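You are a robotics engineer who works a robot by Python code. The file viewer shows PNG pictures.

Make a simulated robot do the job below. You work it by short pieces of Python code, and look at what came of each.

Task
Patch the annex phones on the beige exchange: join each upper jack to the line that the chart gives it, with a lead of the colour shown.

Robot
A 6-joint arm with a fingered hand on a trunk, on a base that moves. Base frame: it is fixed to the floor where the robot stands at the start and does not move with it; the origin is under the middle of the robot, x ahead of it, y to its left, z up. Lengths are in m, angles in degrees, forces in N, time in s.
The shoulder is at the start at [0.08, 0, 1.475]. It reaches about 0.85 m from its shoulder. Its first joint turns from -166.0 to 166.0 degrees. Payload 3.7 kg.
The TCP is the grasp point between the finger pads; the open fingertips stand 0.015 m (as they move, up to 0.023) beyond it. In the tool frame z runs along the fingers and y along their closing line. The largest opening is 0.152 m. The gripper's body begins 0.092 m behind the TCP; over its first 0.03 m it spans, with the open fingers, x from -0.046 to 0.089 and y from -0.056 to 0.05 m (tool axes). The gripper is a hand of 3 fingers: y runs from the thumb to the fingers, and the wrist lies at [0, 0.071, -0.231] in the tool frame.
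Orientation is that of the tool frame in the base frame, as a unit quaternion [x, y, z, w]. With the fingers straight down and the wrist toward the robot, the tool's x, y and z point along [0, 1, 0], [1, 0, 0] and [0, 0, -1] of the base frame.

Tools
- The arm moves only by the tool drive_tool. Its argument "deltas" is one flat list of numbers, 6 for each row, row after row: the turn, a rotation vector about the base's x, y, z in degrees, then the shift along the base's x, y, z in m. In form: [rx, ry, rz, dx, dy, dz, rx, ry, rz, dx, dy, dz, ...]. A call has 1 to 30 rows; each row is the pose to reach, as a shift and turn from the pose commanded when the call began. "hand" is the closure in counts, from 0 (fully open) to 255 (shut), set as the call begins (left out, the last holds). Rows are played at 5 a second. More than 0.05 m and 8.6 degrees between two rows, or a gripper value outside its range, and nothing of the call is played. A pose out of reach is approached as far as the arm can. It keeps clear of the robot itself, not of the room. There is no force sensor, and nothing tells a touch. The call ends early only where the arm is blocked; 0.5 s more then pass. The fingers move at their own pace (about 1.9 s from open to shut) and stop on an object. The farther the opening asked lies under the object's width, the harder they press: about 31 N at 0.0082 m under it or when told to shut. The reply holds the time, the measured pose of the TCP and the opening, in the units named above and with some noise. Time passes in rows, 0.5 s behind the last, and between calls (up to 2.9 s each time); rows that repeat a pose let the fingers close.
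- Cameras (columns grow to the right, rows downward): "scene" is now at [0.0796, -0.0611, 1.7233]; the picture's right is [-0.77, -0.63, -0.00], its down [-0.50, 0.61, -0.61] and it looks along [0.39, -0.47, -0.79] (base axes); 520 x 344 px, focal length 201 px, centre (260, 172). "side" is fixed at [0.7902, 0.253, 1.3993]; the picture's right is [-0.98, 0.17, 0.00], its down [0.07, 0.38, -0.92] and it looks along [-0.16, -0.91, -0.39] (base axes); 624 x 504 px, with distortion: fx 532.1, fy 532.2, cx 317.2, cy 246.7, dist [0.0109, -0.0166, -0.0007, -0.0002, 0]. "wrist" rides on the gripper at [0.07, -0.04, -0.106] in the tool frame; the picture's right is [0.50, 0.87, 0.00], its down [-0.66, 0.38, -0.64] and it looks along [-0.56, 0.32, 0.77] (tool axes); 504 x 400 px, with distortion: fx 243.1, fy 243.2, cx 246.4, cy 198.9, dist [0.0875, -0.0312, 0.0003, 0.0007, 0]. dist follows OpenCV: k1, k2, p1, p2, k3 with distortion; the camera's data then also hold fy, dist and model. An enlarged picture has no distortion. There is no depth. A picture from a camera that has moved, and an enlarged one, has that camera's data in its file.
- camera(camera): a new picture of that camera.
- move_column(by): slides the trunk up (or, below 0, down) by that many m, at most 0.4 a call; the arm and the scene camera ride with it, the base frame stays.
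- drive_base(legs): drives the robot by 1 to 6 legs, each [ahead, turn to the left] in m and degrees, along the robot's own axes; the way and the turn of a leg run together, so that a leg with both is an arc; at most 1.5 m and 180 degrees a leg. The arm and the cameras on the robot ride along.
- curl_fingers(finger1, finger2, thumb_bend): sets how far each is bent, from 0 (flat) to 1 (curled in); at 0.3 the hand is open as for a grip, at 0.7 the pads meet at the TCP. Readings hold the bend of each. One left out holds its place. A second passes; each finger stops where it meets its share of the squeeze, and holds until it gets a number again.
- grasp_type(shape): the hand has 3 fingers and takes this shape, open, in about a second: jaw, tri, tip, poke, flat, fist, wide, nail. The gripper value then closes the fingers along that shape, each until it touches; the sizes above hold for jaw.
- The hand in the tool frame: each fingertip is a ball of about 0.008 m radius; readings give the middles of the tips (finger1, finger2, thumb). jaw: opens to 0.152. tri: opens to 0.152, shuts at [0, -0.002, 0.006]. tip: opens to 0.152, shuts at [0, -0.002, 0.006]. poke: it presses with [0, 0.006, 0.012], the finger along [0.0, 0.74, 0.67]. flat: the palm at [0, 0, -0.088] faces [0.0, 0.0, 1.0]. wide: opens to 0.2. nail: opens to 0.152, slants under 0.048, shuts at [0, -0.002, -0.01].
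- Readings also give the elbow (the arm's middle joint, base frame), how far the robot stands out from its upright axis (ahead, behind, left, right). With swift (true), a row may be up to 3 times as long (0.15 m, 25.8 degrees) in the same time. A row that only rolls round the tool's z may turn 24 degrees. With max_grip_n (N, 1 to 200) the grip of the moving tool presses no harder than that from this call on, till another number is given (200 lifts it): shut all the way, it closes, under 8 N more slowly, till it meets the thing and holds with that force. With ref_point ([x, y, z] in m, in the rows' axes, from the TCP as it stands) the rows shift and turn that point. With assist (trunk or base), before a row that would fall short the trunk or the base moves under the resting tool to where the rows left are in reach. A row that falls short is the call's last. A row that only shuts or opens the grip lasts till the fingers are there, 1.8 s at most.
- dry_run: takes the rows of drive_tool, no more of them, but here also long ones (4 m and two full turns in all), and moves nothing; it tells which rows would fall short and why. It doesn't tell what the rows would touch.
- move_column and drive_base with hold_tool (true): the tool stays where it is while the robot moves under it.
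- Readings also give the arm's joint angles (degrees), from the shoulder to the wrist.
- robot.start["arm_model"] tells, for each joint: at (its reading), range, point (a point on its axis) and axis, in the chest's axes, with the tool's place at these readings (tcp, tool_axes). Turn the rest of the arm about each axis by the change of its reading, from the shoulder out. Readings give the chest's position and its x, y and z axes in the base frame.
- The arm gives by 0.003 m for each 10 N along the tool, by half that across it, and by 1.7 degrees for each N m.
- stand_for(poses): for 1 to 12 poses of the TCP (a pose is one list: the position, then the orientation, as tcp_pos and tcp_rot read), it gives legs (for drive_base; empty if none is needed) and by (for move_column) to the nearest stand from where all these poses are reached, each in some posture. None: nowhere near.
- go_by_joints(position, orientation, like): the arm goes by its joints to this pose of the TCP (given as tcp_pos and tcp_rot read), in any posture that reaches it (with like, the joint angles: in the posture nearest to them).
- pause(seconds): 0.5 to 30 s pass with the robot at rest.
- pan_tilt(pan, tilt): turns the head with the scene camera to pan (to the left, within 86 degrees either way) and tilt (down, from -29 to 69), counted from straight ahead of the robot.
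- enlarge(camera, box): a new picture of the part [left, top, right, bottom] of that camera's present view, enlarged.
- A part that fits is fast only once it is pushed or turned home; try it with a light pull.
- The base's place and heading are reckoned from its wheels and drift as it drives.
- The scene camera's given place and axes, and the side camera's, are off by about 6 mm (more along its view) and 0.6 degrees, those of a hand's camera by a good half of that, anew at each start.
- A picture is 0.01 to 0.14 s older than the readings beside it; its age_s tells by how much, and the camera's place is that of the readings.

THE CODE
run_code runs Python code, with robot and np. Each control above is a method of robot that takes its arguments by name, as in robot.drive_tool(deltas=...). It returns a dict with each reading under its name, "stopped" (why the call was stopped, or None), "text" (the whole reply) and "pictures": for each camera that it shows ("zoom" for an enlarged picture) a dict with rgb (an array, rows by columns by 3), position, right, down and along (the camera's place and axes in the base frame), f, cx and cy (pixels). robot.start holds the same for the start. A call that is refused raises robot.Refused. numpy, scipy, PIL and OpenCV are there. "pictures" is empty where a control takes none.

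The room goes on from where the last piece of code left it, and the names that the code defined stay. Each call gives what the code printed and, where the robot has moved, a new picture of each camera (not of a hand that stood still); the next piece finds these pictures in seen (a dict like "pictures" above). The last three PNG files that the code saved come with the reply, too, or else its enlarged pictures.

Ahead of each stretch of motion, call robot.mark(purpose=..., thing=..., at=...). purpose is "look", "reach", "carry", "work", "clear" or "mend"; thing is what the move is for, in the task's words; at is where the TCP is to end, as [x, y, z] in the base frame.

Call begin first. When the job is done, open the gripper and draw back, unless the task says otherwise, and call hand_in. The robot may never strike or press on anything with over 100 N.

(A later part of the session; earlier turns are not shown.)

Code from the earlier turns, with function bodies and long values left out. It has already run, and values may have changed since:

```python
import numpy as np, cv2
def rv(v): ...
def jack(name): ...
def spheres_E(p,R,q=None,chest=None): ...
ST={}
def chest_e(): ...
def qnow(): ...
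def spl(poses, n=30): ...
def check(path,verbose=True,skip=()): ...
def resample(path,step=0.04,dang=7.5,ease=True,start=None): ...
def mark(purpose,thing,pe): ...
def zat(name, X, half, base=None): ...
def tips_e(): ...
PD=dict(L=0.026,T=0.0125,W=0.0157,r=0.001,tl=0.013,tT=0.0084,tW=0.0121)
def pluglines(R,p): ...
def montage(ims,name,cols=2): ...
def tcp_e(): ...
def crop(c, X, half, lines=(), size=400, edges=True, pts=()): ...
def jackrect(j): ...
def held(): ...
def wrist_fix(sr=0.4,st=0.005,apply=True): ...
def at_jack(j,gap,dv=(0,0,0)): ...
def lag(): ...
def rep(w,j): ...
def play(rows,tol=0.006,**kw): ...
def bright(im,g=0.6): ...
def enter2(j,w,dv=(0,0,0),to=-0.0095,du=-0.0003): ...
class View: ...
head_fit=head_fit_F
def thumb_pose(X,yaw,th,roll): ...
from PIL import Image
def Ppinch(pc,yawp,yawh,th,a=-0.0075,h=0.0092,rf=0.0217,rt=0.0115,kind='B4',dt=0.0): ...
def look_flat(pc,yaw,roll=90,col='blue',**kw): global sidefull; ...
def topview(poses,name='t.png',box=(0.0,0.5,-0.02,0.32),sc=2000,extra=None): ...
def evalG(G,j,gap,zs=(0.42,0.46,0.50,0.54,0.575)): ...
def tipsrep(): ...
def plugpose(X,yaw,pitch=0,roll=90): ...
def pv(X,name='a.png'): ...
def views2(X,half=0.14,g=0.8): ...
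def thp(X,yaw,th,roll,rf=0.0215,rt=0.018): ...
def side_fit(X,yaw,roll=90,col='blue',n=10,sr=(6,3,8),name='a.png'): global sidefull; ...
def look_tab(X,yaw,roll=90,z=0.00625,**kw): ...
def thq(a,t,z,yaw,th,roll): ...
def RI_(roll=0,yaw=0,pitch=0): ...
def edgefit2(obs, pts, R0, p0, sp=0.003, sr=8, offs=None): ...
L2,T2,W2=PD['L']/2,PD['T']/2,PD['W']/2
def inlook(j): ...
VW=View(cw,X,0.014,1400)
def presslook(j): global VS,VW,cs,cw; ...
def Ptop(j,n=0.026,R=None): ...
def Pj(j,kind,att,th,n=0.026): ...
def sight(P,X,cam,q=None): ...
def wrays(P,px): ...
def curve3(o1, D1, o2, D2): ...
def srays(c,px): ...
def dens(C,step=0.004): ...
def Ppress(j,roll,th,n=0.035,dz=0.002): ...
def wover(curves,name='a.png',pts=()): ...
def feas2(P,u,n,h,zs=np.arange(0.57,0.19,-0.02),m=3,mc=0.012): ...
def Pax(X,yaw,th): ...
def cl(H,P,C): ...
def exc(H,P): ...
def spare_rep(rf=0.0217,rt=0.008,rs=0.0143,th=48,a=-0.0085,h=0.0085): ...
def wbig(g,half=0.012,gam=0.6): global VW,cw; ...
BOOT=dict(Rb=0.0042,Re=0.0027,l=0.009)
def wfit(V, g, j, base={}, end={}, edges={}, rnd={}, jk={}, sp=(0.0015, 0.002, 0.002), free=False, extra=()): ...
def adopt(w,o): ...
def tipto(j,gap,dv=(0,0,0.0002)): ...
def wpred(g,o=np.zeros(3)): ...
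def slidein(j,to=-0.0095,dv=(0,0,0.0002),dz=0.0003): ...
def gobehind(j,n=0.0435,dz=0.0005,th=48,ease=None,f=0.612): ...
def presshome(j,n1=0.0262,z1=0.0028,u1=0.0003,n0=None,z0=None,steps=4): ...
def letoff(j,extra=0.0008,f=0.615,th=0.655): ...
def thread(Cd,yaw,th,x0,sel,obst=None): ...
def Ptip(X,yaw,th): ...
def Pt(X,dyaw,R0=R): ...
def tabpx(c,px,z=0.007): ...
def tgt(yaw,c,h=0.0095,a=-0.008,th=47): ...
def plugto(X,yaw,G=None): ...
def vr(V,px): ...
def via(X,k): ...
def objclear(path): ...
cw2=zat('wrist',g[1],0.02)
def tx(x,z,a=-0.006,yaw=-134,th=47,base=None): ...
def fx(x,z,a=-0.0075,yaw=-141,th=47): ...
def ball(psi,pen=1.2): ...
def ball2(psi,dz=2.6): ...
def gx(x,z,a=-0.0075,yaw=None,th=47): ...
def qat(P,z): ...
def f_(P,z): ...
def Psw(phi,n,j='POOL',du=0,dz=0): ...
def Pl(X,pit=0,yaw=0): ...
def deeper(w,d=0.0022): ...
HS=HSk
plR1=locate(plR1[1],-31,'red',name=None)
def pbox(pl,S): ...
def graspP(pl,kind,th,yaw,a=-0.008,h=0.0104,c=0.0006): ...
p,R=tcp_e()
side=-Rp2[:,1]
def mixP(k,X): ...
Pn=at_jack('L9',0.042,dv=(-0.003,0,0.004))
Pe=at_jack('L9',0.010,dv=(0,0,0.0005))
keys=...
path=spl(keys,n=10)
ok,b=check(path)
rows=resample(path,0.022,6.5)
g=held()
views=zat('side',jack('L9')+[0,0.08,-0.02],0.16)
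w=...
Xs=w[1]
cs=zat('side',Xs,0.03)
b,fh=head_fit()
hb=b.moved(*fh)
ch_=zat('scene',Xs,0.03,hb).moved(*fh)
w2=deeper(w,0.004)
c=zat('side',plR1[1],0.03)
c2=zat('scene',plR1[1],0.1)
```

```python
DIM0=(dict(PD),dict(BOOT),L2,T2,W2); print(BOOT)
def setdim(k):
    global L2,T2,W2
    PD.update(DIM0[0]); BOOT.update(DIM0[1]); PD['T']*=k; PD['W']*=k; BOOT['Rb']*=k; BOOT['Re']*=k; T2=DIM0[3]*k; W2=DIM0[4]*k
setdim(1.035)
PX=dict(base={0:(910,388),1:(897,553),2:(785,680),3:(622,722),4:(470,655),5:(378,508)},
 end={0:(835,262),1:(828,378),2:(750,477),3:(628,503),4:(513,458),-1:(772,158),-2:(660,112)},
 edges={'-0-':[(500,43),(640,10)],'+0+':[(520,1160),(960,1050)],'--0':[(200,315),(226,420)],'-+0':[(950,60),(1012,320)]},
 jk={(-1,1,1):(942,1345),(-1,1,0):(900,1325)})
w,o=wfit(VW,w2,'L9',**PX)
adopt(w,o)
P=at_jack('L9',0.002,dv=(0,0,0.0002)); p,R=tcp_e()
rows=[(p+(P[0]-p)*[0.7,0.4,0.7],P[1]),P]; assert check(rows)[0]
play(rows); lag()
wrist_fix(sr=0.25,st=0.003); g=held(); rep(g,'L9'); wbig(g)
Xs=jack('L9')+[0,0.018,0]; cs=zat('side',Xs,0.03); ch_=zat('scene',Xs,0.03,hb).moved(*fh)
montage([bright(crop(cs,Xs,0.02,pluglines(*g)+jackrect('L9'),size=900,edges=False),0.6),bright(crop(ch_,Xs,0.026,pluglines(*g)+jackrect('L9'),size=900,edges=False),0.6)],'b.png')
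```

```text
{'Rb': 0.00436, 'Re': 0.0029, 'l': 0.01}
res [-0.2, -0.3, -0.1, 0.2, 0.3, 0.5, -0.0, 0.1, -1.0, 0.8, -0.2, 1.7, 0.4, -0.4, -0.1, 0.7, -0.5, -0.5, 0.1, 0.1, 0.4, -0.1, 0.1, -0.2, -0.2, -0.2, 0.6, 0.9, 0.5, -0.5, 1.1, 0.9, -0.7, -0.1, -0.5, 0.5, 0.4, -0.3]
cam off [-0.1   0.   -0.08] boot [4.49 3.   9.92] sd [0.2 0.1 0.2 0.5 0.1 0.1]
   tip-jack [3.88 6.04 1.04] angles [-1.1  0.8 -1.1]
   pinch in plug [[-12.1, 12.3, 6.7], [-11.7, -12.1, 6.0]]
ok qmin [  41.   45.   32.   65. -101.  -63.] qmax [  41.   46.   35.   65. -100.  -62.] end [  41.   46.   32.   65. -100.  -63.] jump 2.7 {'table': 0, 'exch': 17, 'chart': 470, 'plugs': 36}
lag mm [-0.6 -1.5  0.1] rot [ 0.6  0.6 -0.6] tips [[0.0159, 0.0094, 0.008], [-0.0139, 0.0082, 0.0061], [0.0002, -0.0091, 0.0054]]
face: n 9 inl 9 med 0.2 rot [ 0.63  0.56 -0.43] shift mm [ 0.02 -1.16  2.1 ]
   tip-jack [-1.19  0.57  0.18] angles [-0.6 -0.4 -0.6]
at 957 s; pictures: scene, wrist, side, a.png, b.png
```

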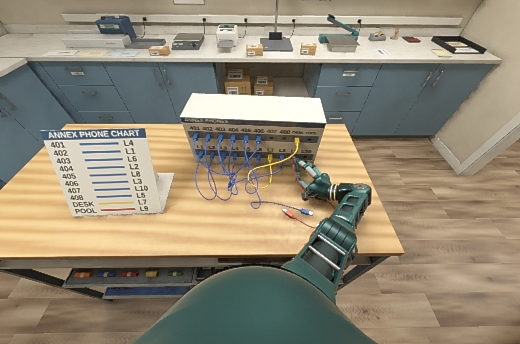

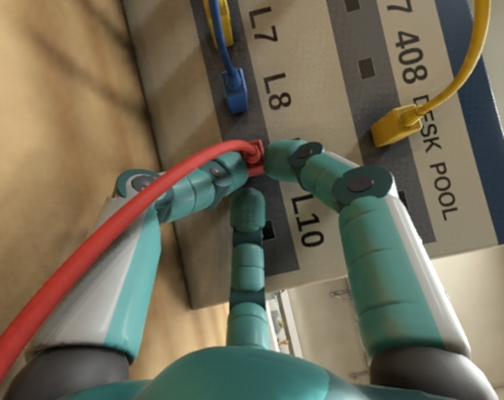

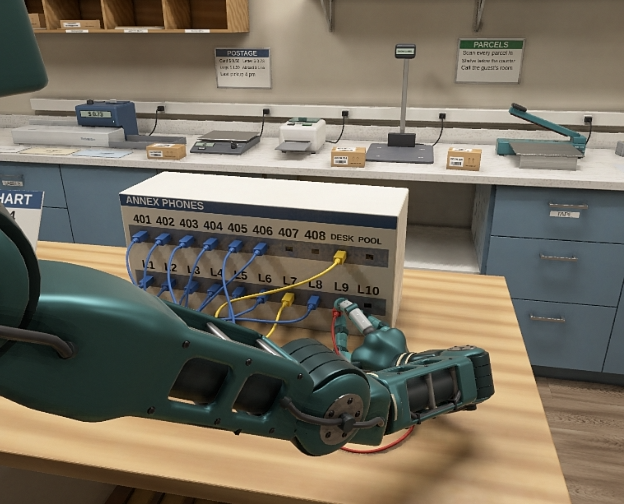

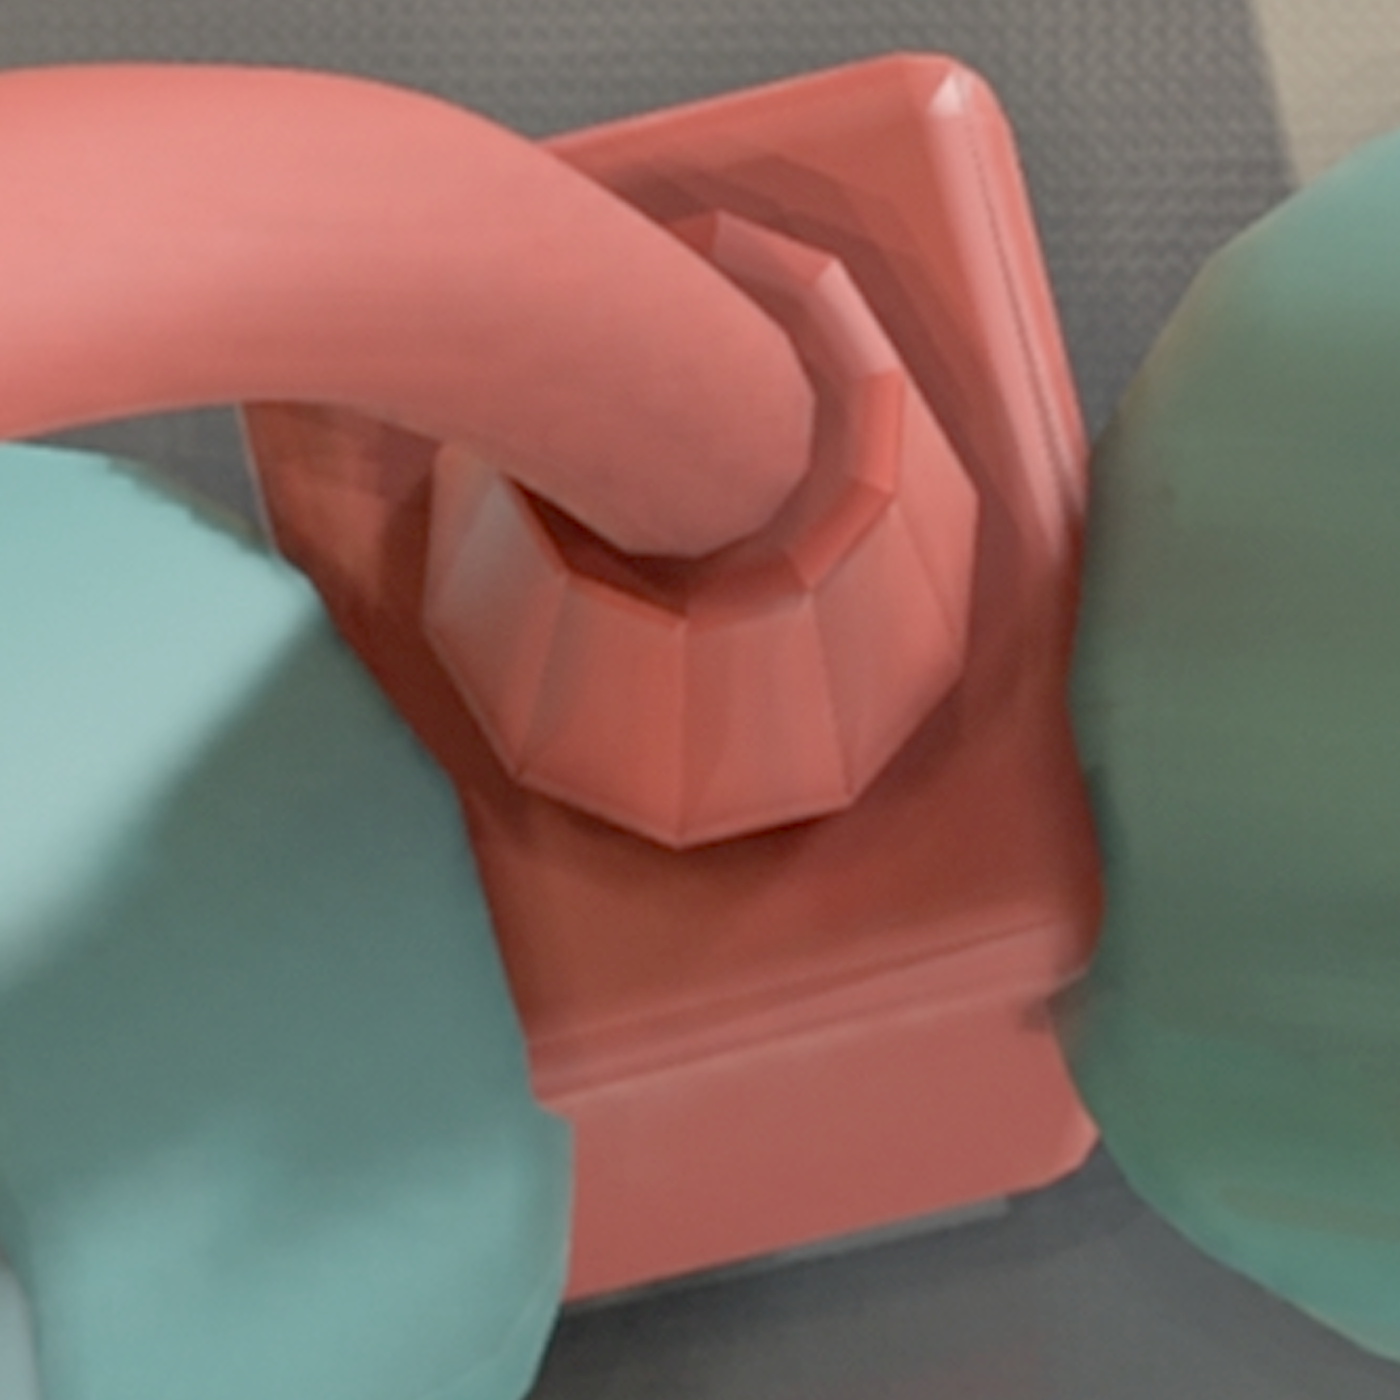

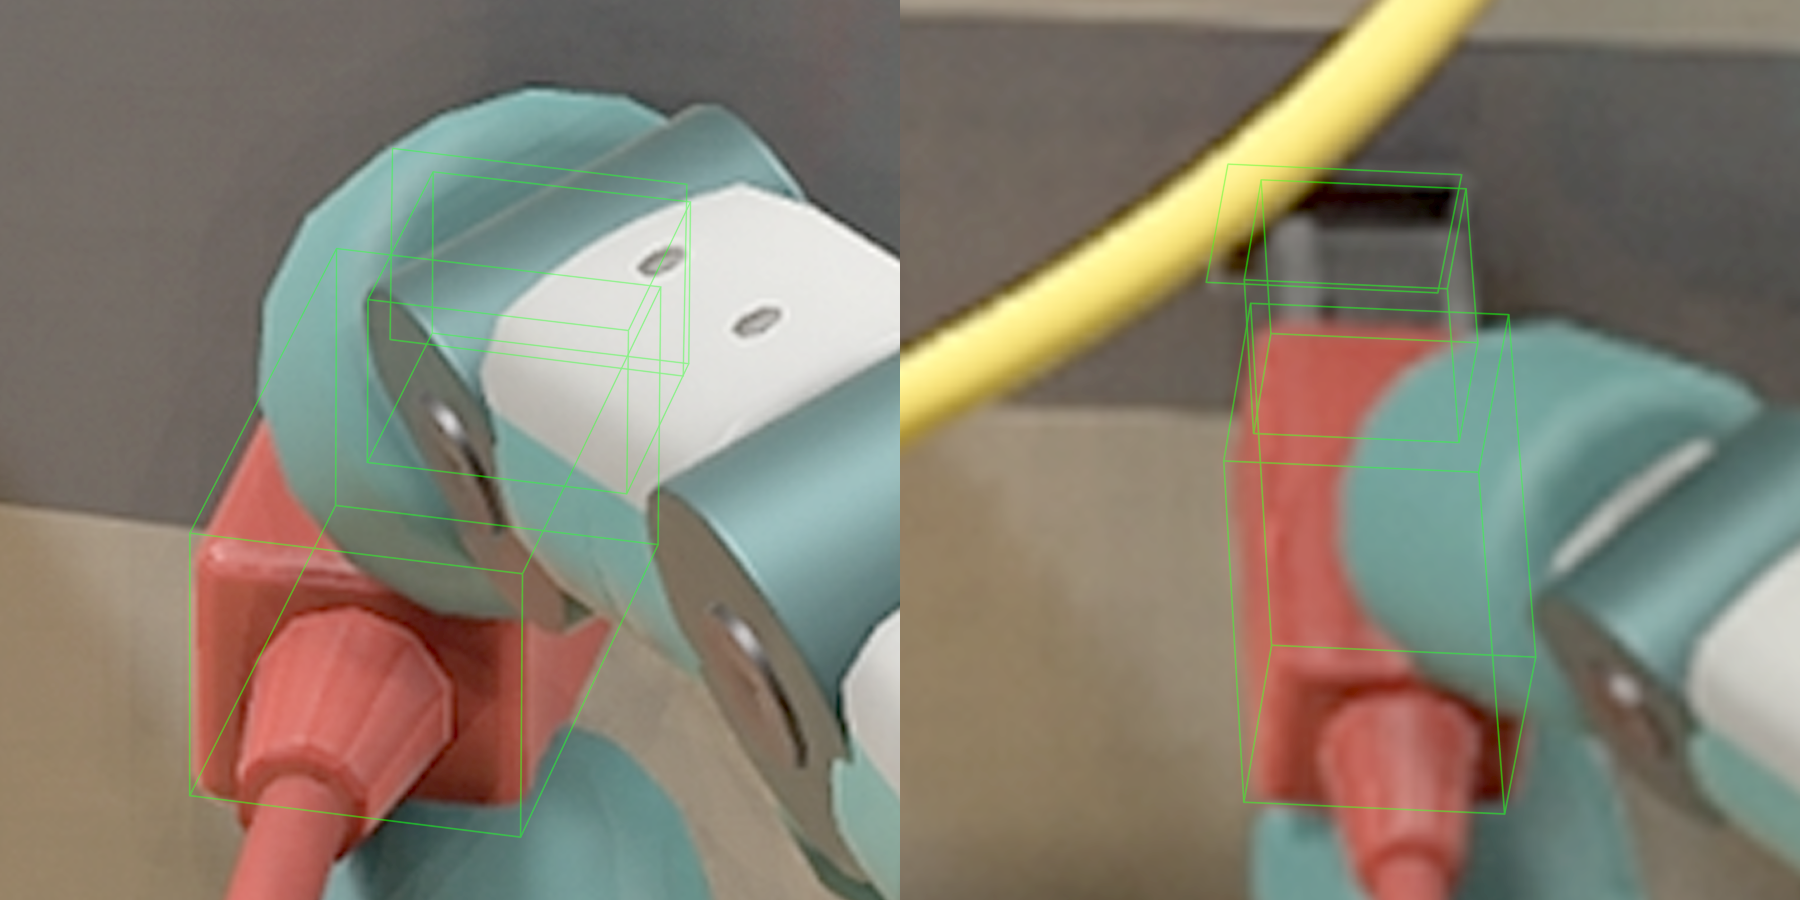

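```python
P=tcp_e(); S=spheres_E(*P,qnow(),chest_e()); z=S[:,2]-S[:,3]
for i in np.argsort(z)[:6]: print(i,S[i].round(3),round(z[i]*1e3,1))
for i in range(len(HS),len(S)): print(i,S[i].round(3),round(z[i]*1e3),end=' | ')
r=robot.camera(camera='wrist'); 
X=S[np.argmin(z),:3]
c=zat('side',X,0.06); c2=zat('scene',X,0.08); cw2=zat('wrist',X,0.03)
montage([cv2.resize(bright(c.rgb,0.6),None,fx=1.4,fy=1.4),cv2.resize(bright(cw2.rgb,0.6),None,fx=1.7,fy=1.7)],'a.png')
```

```text
41 [0.005 0.142 0.022 0.02 ] 1.9
40 [0.022 0.13  0.018 0.016] 2.4
32 [0.07  0.085 0.019 0.012] 6.7
31 [0.061 0.094 0.019 0.012] 6.8
30 [0.052 0.102 0.019 0.012] 6.9
29 [0.043 0.11  0.019 0.012] 7.0
47 [0.198 0.596 0.38  0.062] 318 | 48 [0.165 0.553 0.337 0.062] 275 | 49 [0.132 0.511 0.294 0.062] 232 | 50 [0.099 0.468 0.252 0.062] 190 | 51 [0.066 0.426 0.209 0.062] 147 | 52 [0.034 0.383 0.166 0.062] 104 | 53 [0.034 0.383 0.166 0.055] 111 | 54 [0.011 0.353 0.141 0.055] 86 | 55 [-0.012  0.324  0.115  0.055] 60 | 56 [-0.012  0.324  0.115  0.048] 67 | 57 [-0.039  0.289  0.106  0.048] 58 | 58 [-0.065  0.254  0.097  0.048] 49 | 59 [-0.092  0.22   0.088  0.048] 40 | 60 [-0.118  0.185  0.079  0.048] 31 | 61 [-0.118  0.185  0.079  0.045] 34 | 62 [-0.058  0.162  0.052  0.045] 7 | Traceback (most recent call last):
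  File "code675", line 6, in <module>
    c=zat('side',X,0.06); c2=zat('scene',X,0.08); cw2=zat('wrist',X,0.03)
                                                      ~~~^^^^^^^^^^^^^^^^
  File "code20", line 19, in zat
    return cam_e(zoom(name,[round(u-w),round(v-h),round(u+w),round(v+h)]),name)
                 ~~~~^^^^^^^^^^^^^^^^^^^^^^^^^^^^^^^^^^^^^^^^^^^^^^^^^^^^
  File "code3", line 3, in zoom
    r=robot.enlarge(camera=cam,box=[int(b) for b in box]); p=r['pictures']['zoom']
Refused: -198 is not a number from 0 to 504
at 957 s; pictures: 4365_zoom.png, 4367_zoom.png
```

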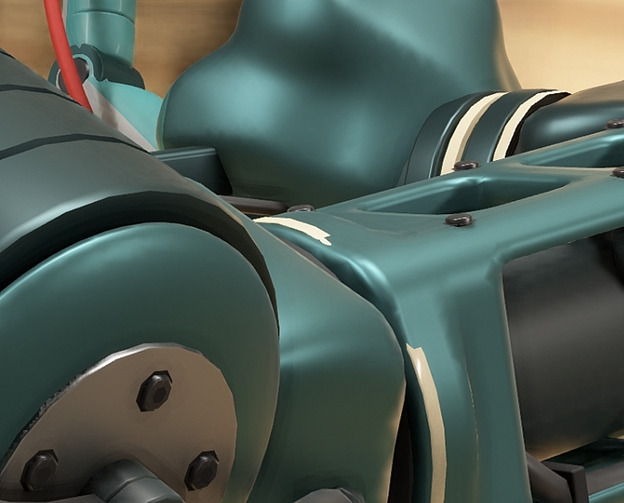

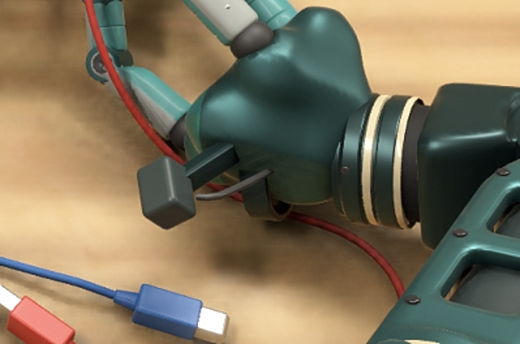

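```python
P=at_jack('L9',0.002,dv=(0,0,0.0002)); ST['cmd']=P   # what the arm was last told
tip=jack('L9')+[0,0.002,0.0002]; Rr=rv(np.radians([1.6,1.4,0]))
P2=(tip+Rr@(P[0]-tip),Rr@P[1]); assert check([P2])[0]
play([P2]); lag()
wrist_fix(sr=0.4,st=0.003); g=held(); rep(g,'L9'); wbig(g)
Xs=jack('L9')+[0,0.018,0]; cs=zat('side',Xs,0.03); ch_=zat('scene',Xs,0.03,hb).moved(*fh)
montage([bright(crop(cs,Xs,0.02,pluglines(*g)+jackrect('L9'),size=900,edges=False),0.6),bright(crop(ch_,Xs,0.026,pluglines(*g)+jackrect('L9'),size=900,edges=False),0.6)],'b.png')
```

```text
ok qmin [  41.   44.   37.   63. -102.  -59.] qmax [  41.   44.   37.   63. -102.  -59.] end [  41.   44.   37.   63. -102.  -59.] jump 4.4 {'table': 6, 'exch': 17, 'chart': 472, 'plugs': 37}
lag mm [-0.8  0.5 -1.6] rot [-0.  0. -0.] tips [[0.0159, 0.0094, 0.008], [-0.0139, 0.0082, 0.0061], [0.0002, -0.0091, 0.0054]]
face: n 9 inl 9 med 0.22 rot [ 0.08  0.09 -0.05] shift mm [-0.44  0.16 -0.67]
   tip-jack [-0.59  2.14 -0.76] angles [-1.5 -0.1 -1.7]
at 957 s; pictures: scene, wrist, side, a.png, b.png
```

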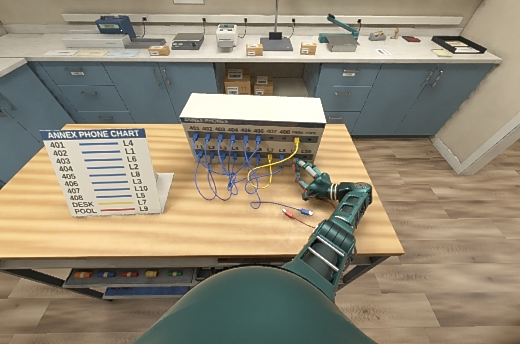

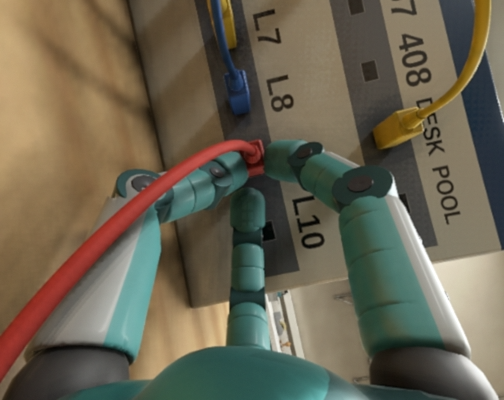

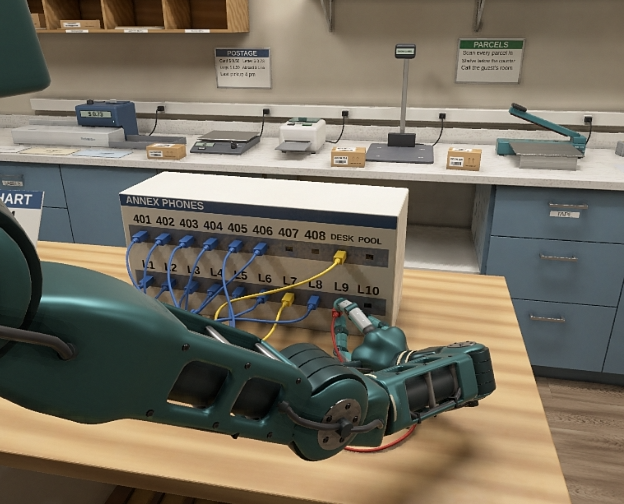

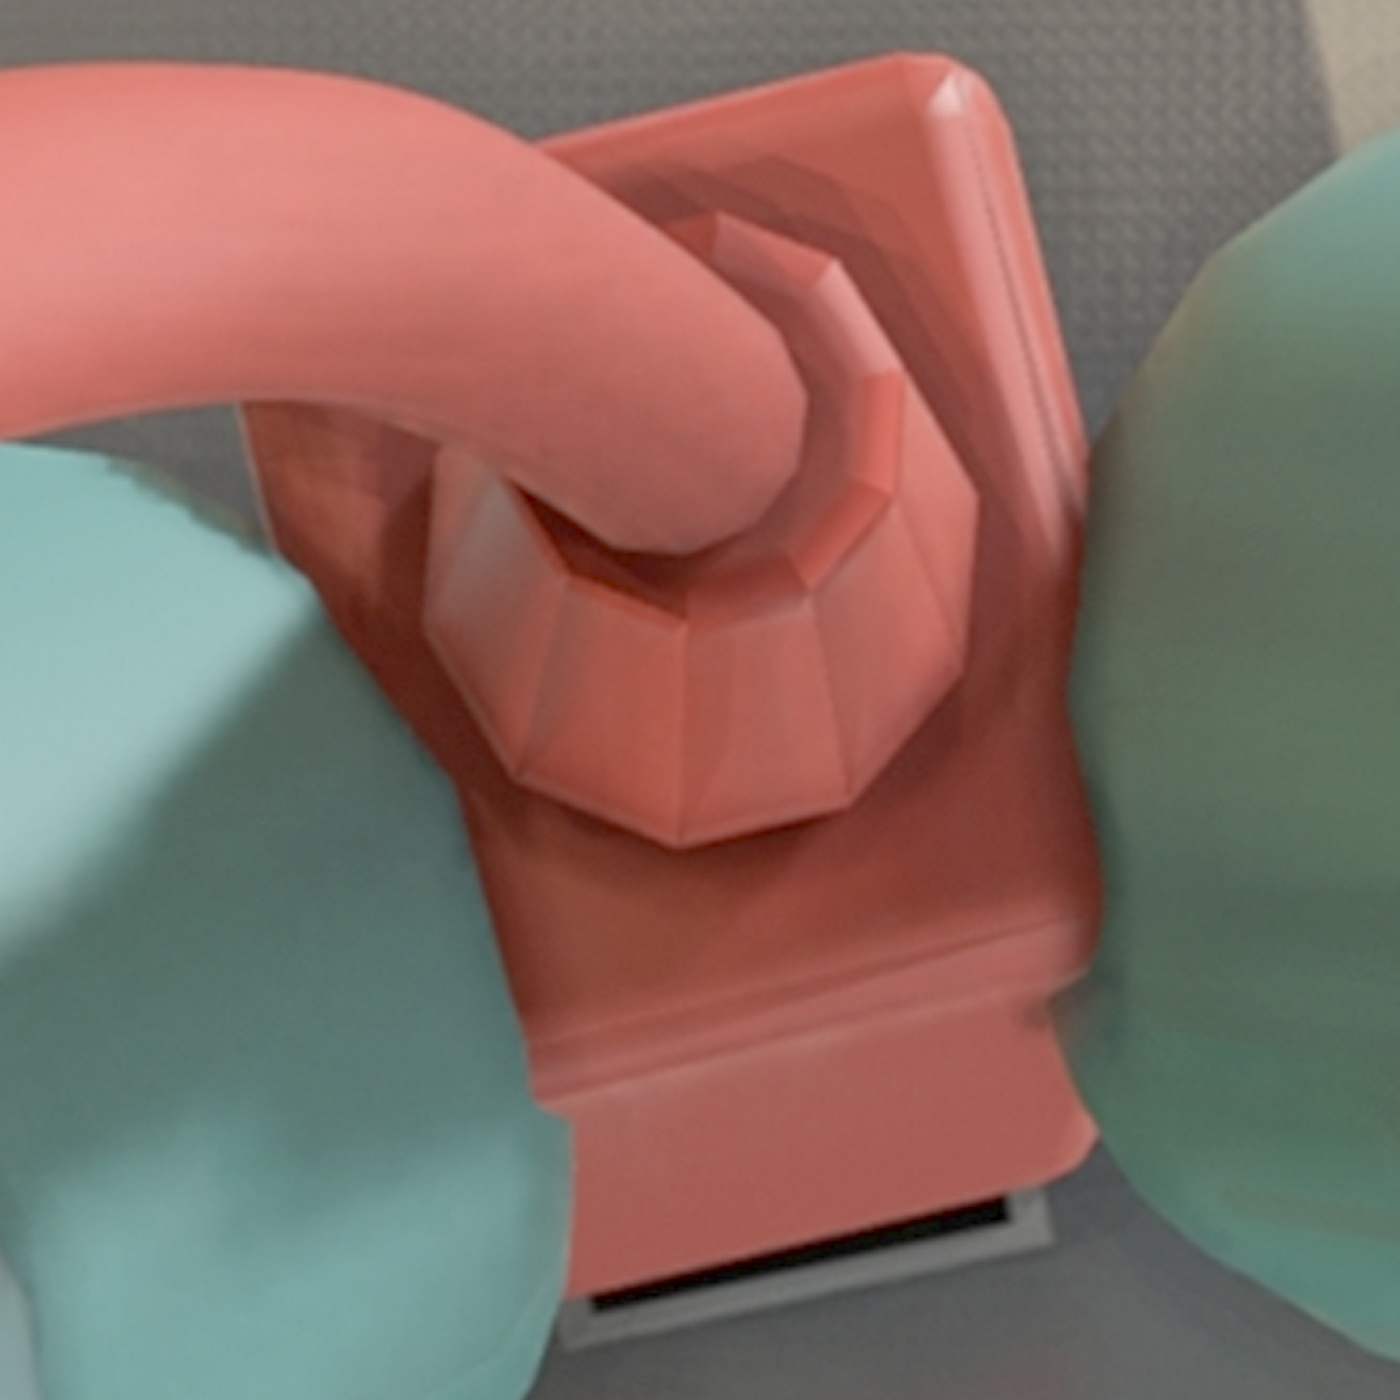

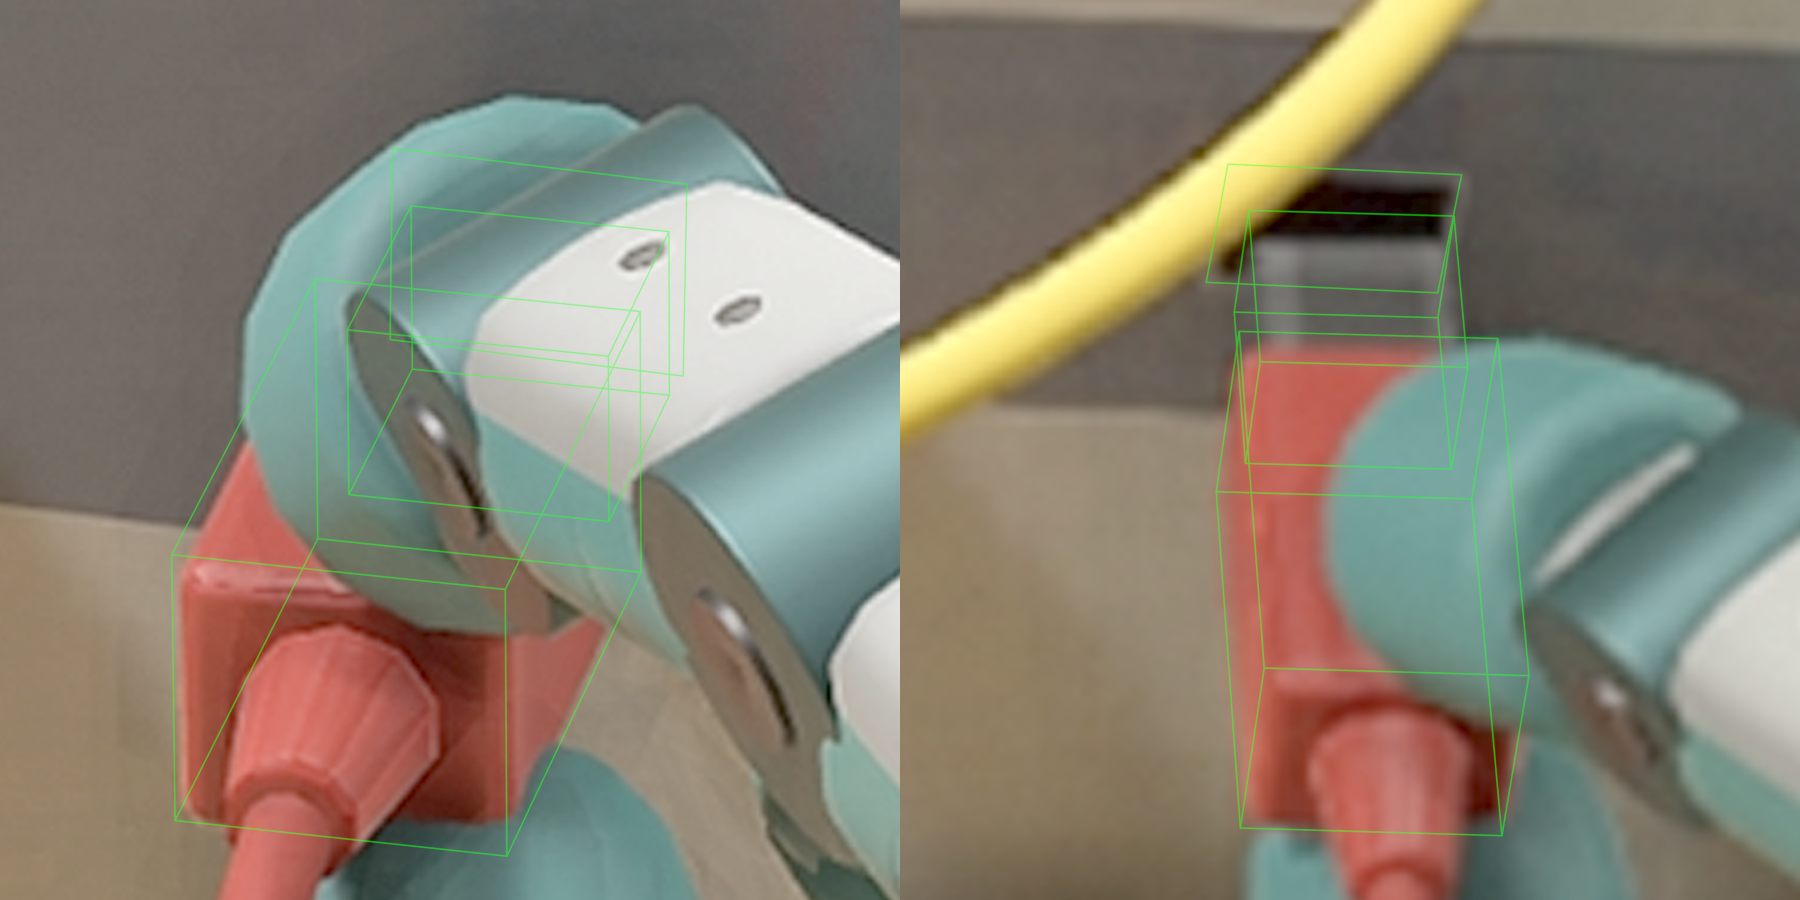

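```python
w,o=wfit(VW,g,'L9',base={0:(977,497),1:(962,668),2:(848,803),3:(680,848),4:(517,778),5:(424,625)},
 end={0:(900,372),1:(892,492),2:(808,595),3:(686,620),4:(565,574),-1:(835,263),-2:(720,213)},
 edges={'-0-':[(560,140),(870,60)],'+0+':[(580,1297),(1040,1184)],'--0':[(243,415),(270,530)],'-+0':[(1020,160),(1080,420)]},
 jk={(-1,1,1):(1052,1243),(-1,1,0):(1010,1218),(-1,-1,1):(563,1350),(-1,-1,0):(595,1315)})
adopt(w,o)
ok=enter2('L9',held(),dv=(0.0003,0,0.0001),to=-0.0095,du=0); print(ok); tipsrep(); inlook('L9')
```

```text
res [0.1, 0.1, 0.4, 0.8, 0.3, 0.4, -0.4, -0.4, -0.3, 0.4, 0.0, 1.3, 0.3, -0.7, -0.2, 0.5, 0.1, -0.9, -0.3, 0.2, 0.4, -0.2, -0.1, -0.3, -0.6, 0.1, 0.9, -0.5, 0.6, -0.1, 0.3, 0.4, -0.6, 0.3, 0.3, 0.2, 0.8, 0.2, 0.1, 0.3, -1.3, -0.7]
cam off [ 0.02  0.07 -0.13] boot [4.49 3.01 9.82] sd [0.2 0.1 0.2 0.5 0.1 0.1]
   tip-jack [-0.64  2.52 -0.86] angles [-1.4 -0.  -1.6]
   pinch in plug [[-11.8, 12.3, 6.6], [-11.4, -12.1, 5.9]]
lag mm [0.1 0.9 0.3] rot [-0.3 -0.  -0. ] tips [[0.0159, 0.0094, 0.008], [-0.0139, 0.0082, 0.0061], [0.0002, -0.0091, 0.0054]]
held back mm 0.8
lag mm [-2.4  3.5 -0.4] rot [-0.4 -0.   0.2] tips [[0.0159, 0.0094, 0.008], [-0.0139, 0.0082, 0.0061], [0.0002, -0.0091, 0.0054]]
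True
[0.64, 0.66, 0.69] [[15.9, 9.4, 8.0], [-13.9, 8.2, 6.1], [0.2, -9.1, 5.4]] apart 24.4
face: n 9 inl 9 med 0.15 rot [-0.19 -0.08  0.12] shift mm [-1.8   0.66  0.33]
   tip-jack [-1.14 -5.26  1.01] angles [-1.3  0.1 -1.4]
actual-cmd [-1.51  4.19  0.77]
at 959 s; pictures: scene, wrist, side, a.png
```

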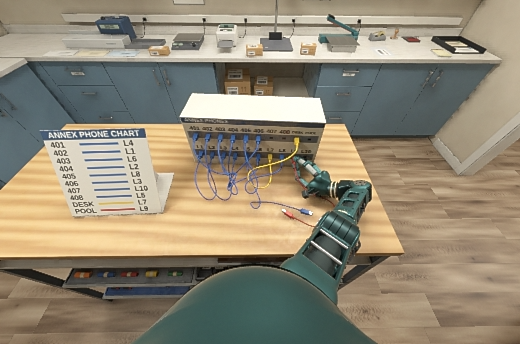

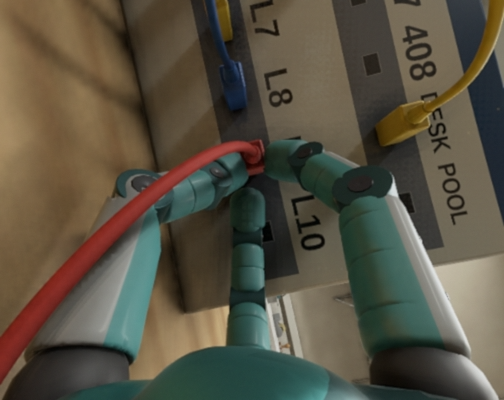

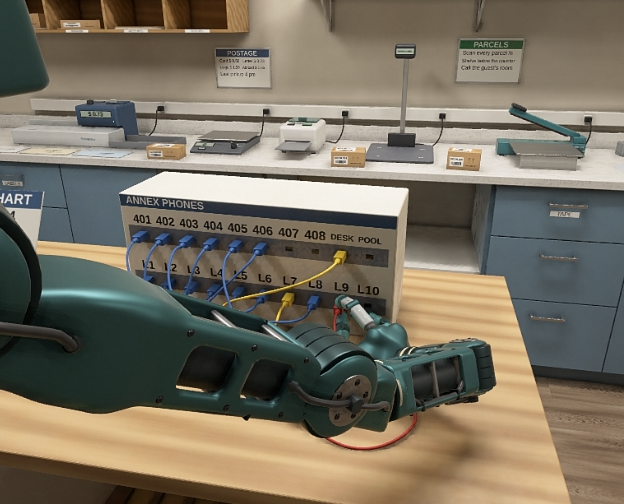

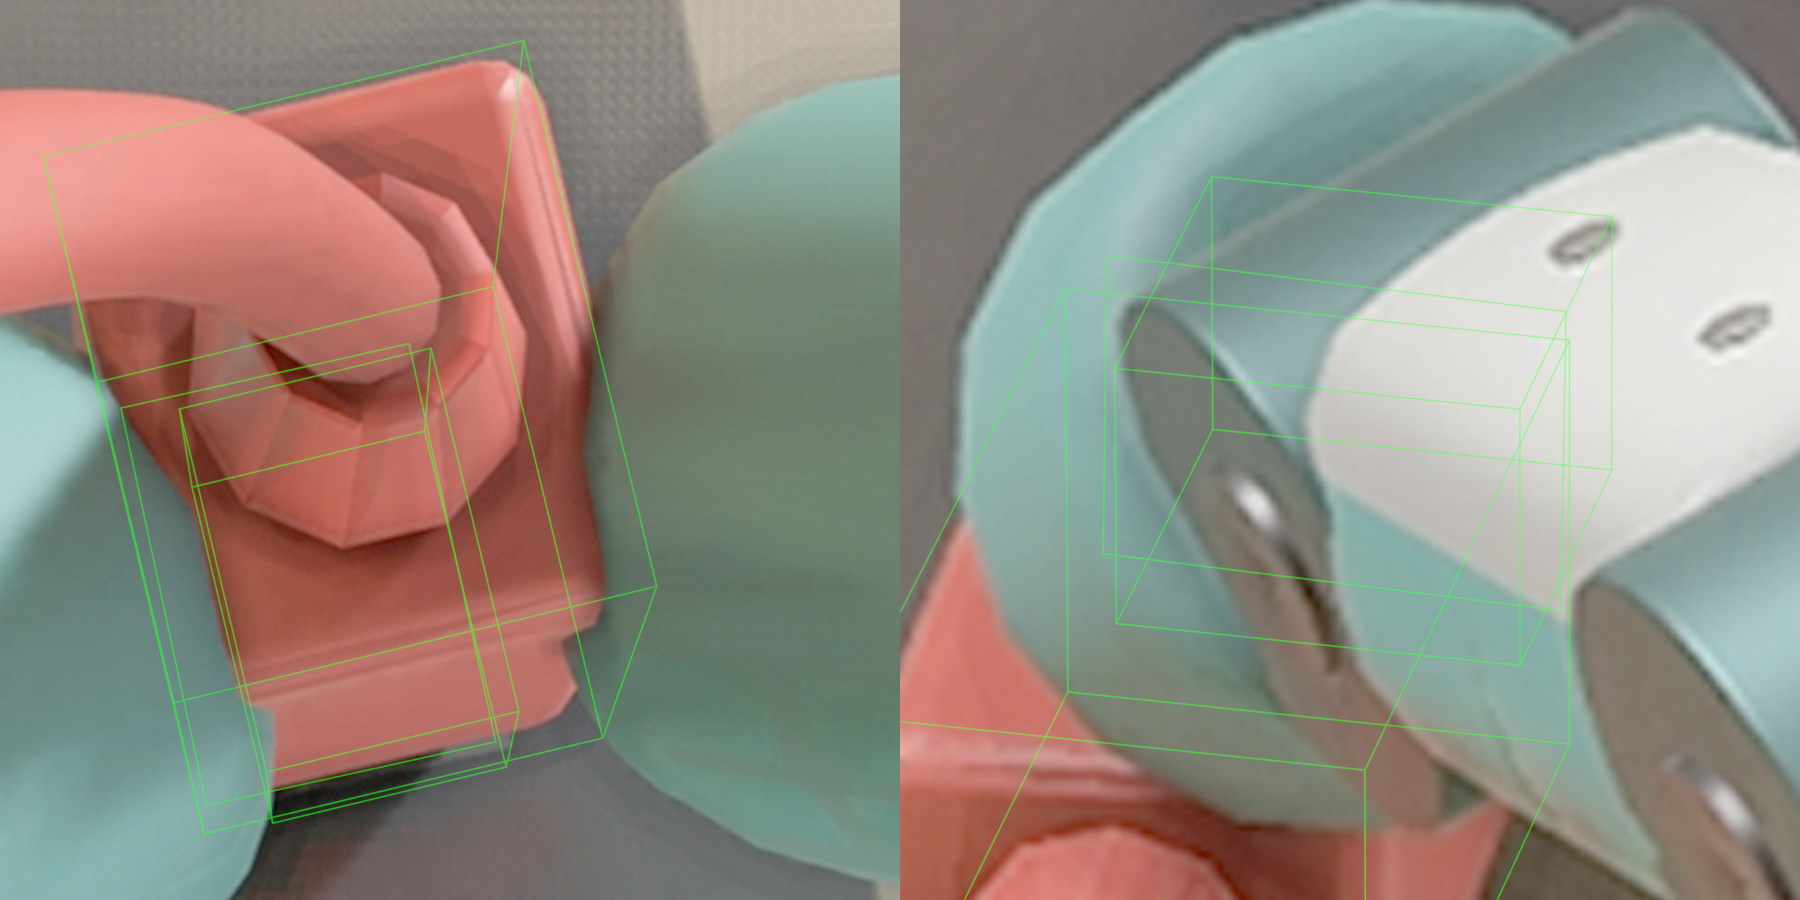

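```python
Pa=ST['act']; wa=(Pa[1]@ST['G'][0],Pa[0]+Pa[1]@ST['G'][1])
b,fh=head_fit(); hb=b.moved(*fh)
Xs=jack('L9')+[0,0.014,0]; cs=zat('side',Xs,0.03); ch_=zat('scene',Xs,0.03,hb).moved(*fh)
montage([bright(crop(cs,Xs,0.02,pluglines(*wa)[:12]+jackrect('L9'),size=900,edges=False),0.6),bright(crop(ch_,Xs,0.024,pluglines(*wa)[:12]+jackrect('L9'),size=900,edges=False),0.6)],'b.png')
```

```text
face: n 56 inl 56 med 0.2 rot [-0.06 -0.08  0.14] shift mm [-1.7   5.66  1.79]
at 959 s; pictures: b.png
```

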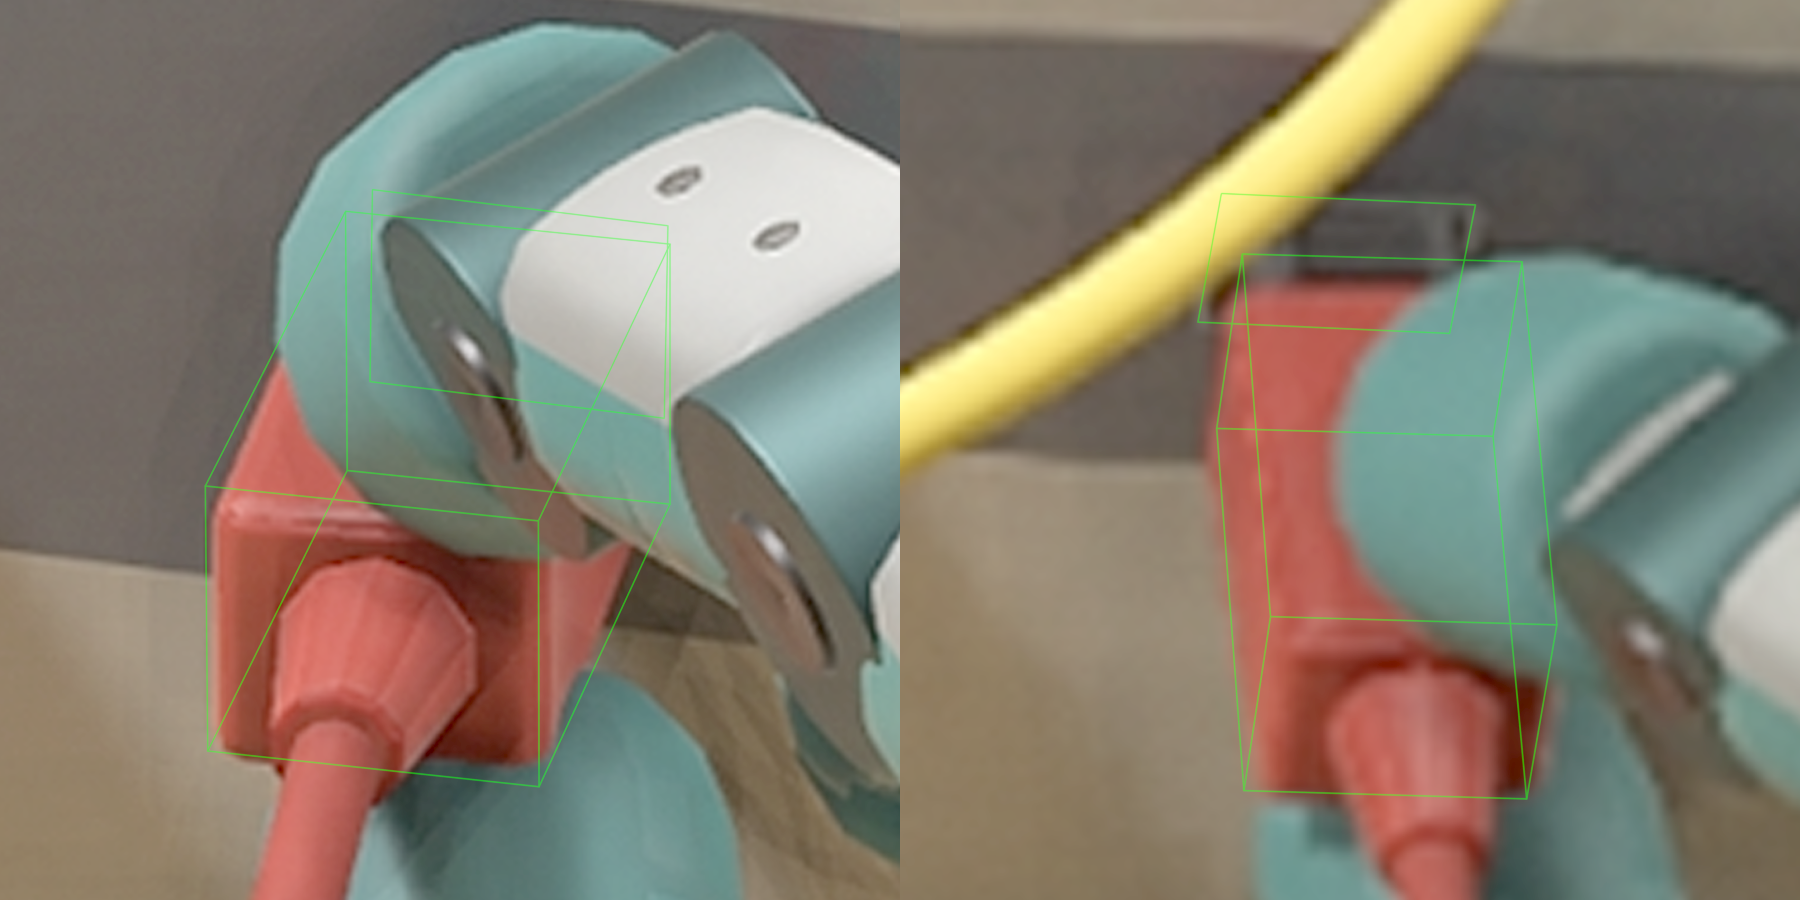

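```python
p,R=tcp_e()
play([(p+[0.0012,0.0003,0],R),(p+[0.0024,-0.0005,0],R)],tol=0.012); lag(); tipsrep(); inlook('L9')
Pa=ST['act']; wa=(Pa[1]@ST['G'][0],Pa[0]+Pa[1]@ST['G'][1])
cs=zat('side',Xs,0.03); ch_=zat('scene',Xs,0.03,hb).moved(*fh)
montage([bright(crop(cs,Xs,0.02,pluglines(*wa)[:12]+jackrect('L9'),size=900,edges=False),0.6),bright(crop(ch_,Xs,0.024,pluglines(*wa)[:12]+jackrect('L9'),size=900,edges=False),0.6)],'b.png')
```

```text
lag mm [-1.4  3.1  0.3] rot [-0.3 -0.1  0.2] tips [[0.0159, 0.0094, 0.008], [-0.0139, 0.0082, 0.0061], [0.0002, -0.0091, 0.0054]]
[0.64, 0.66, 0.69] [[15.9, 9.4, 8.0], [-13.9, 8.2, 6.1], [0.2, -9.1, 5.4]] apart 24.4
face: n 9 inl 9 med 0.1 rot [-0.08 -0.1   0.06] shift mm [-1.7   0.25  0.22]
   tip-jack [ 1.16 -6.62  0.62] angles [-1.3  0.  -1.5]
actual-cmd [-1.57  3.36  0.43]
at 960 s; pictures: scene, wrist, side, a.png, b.png
```

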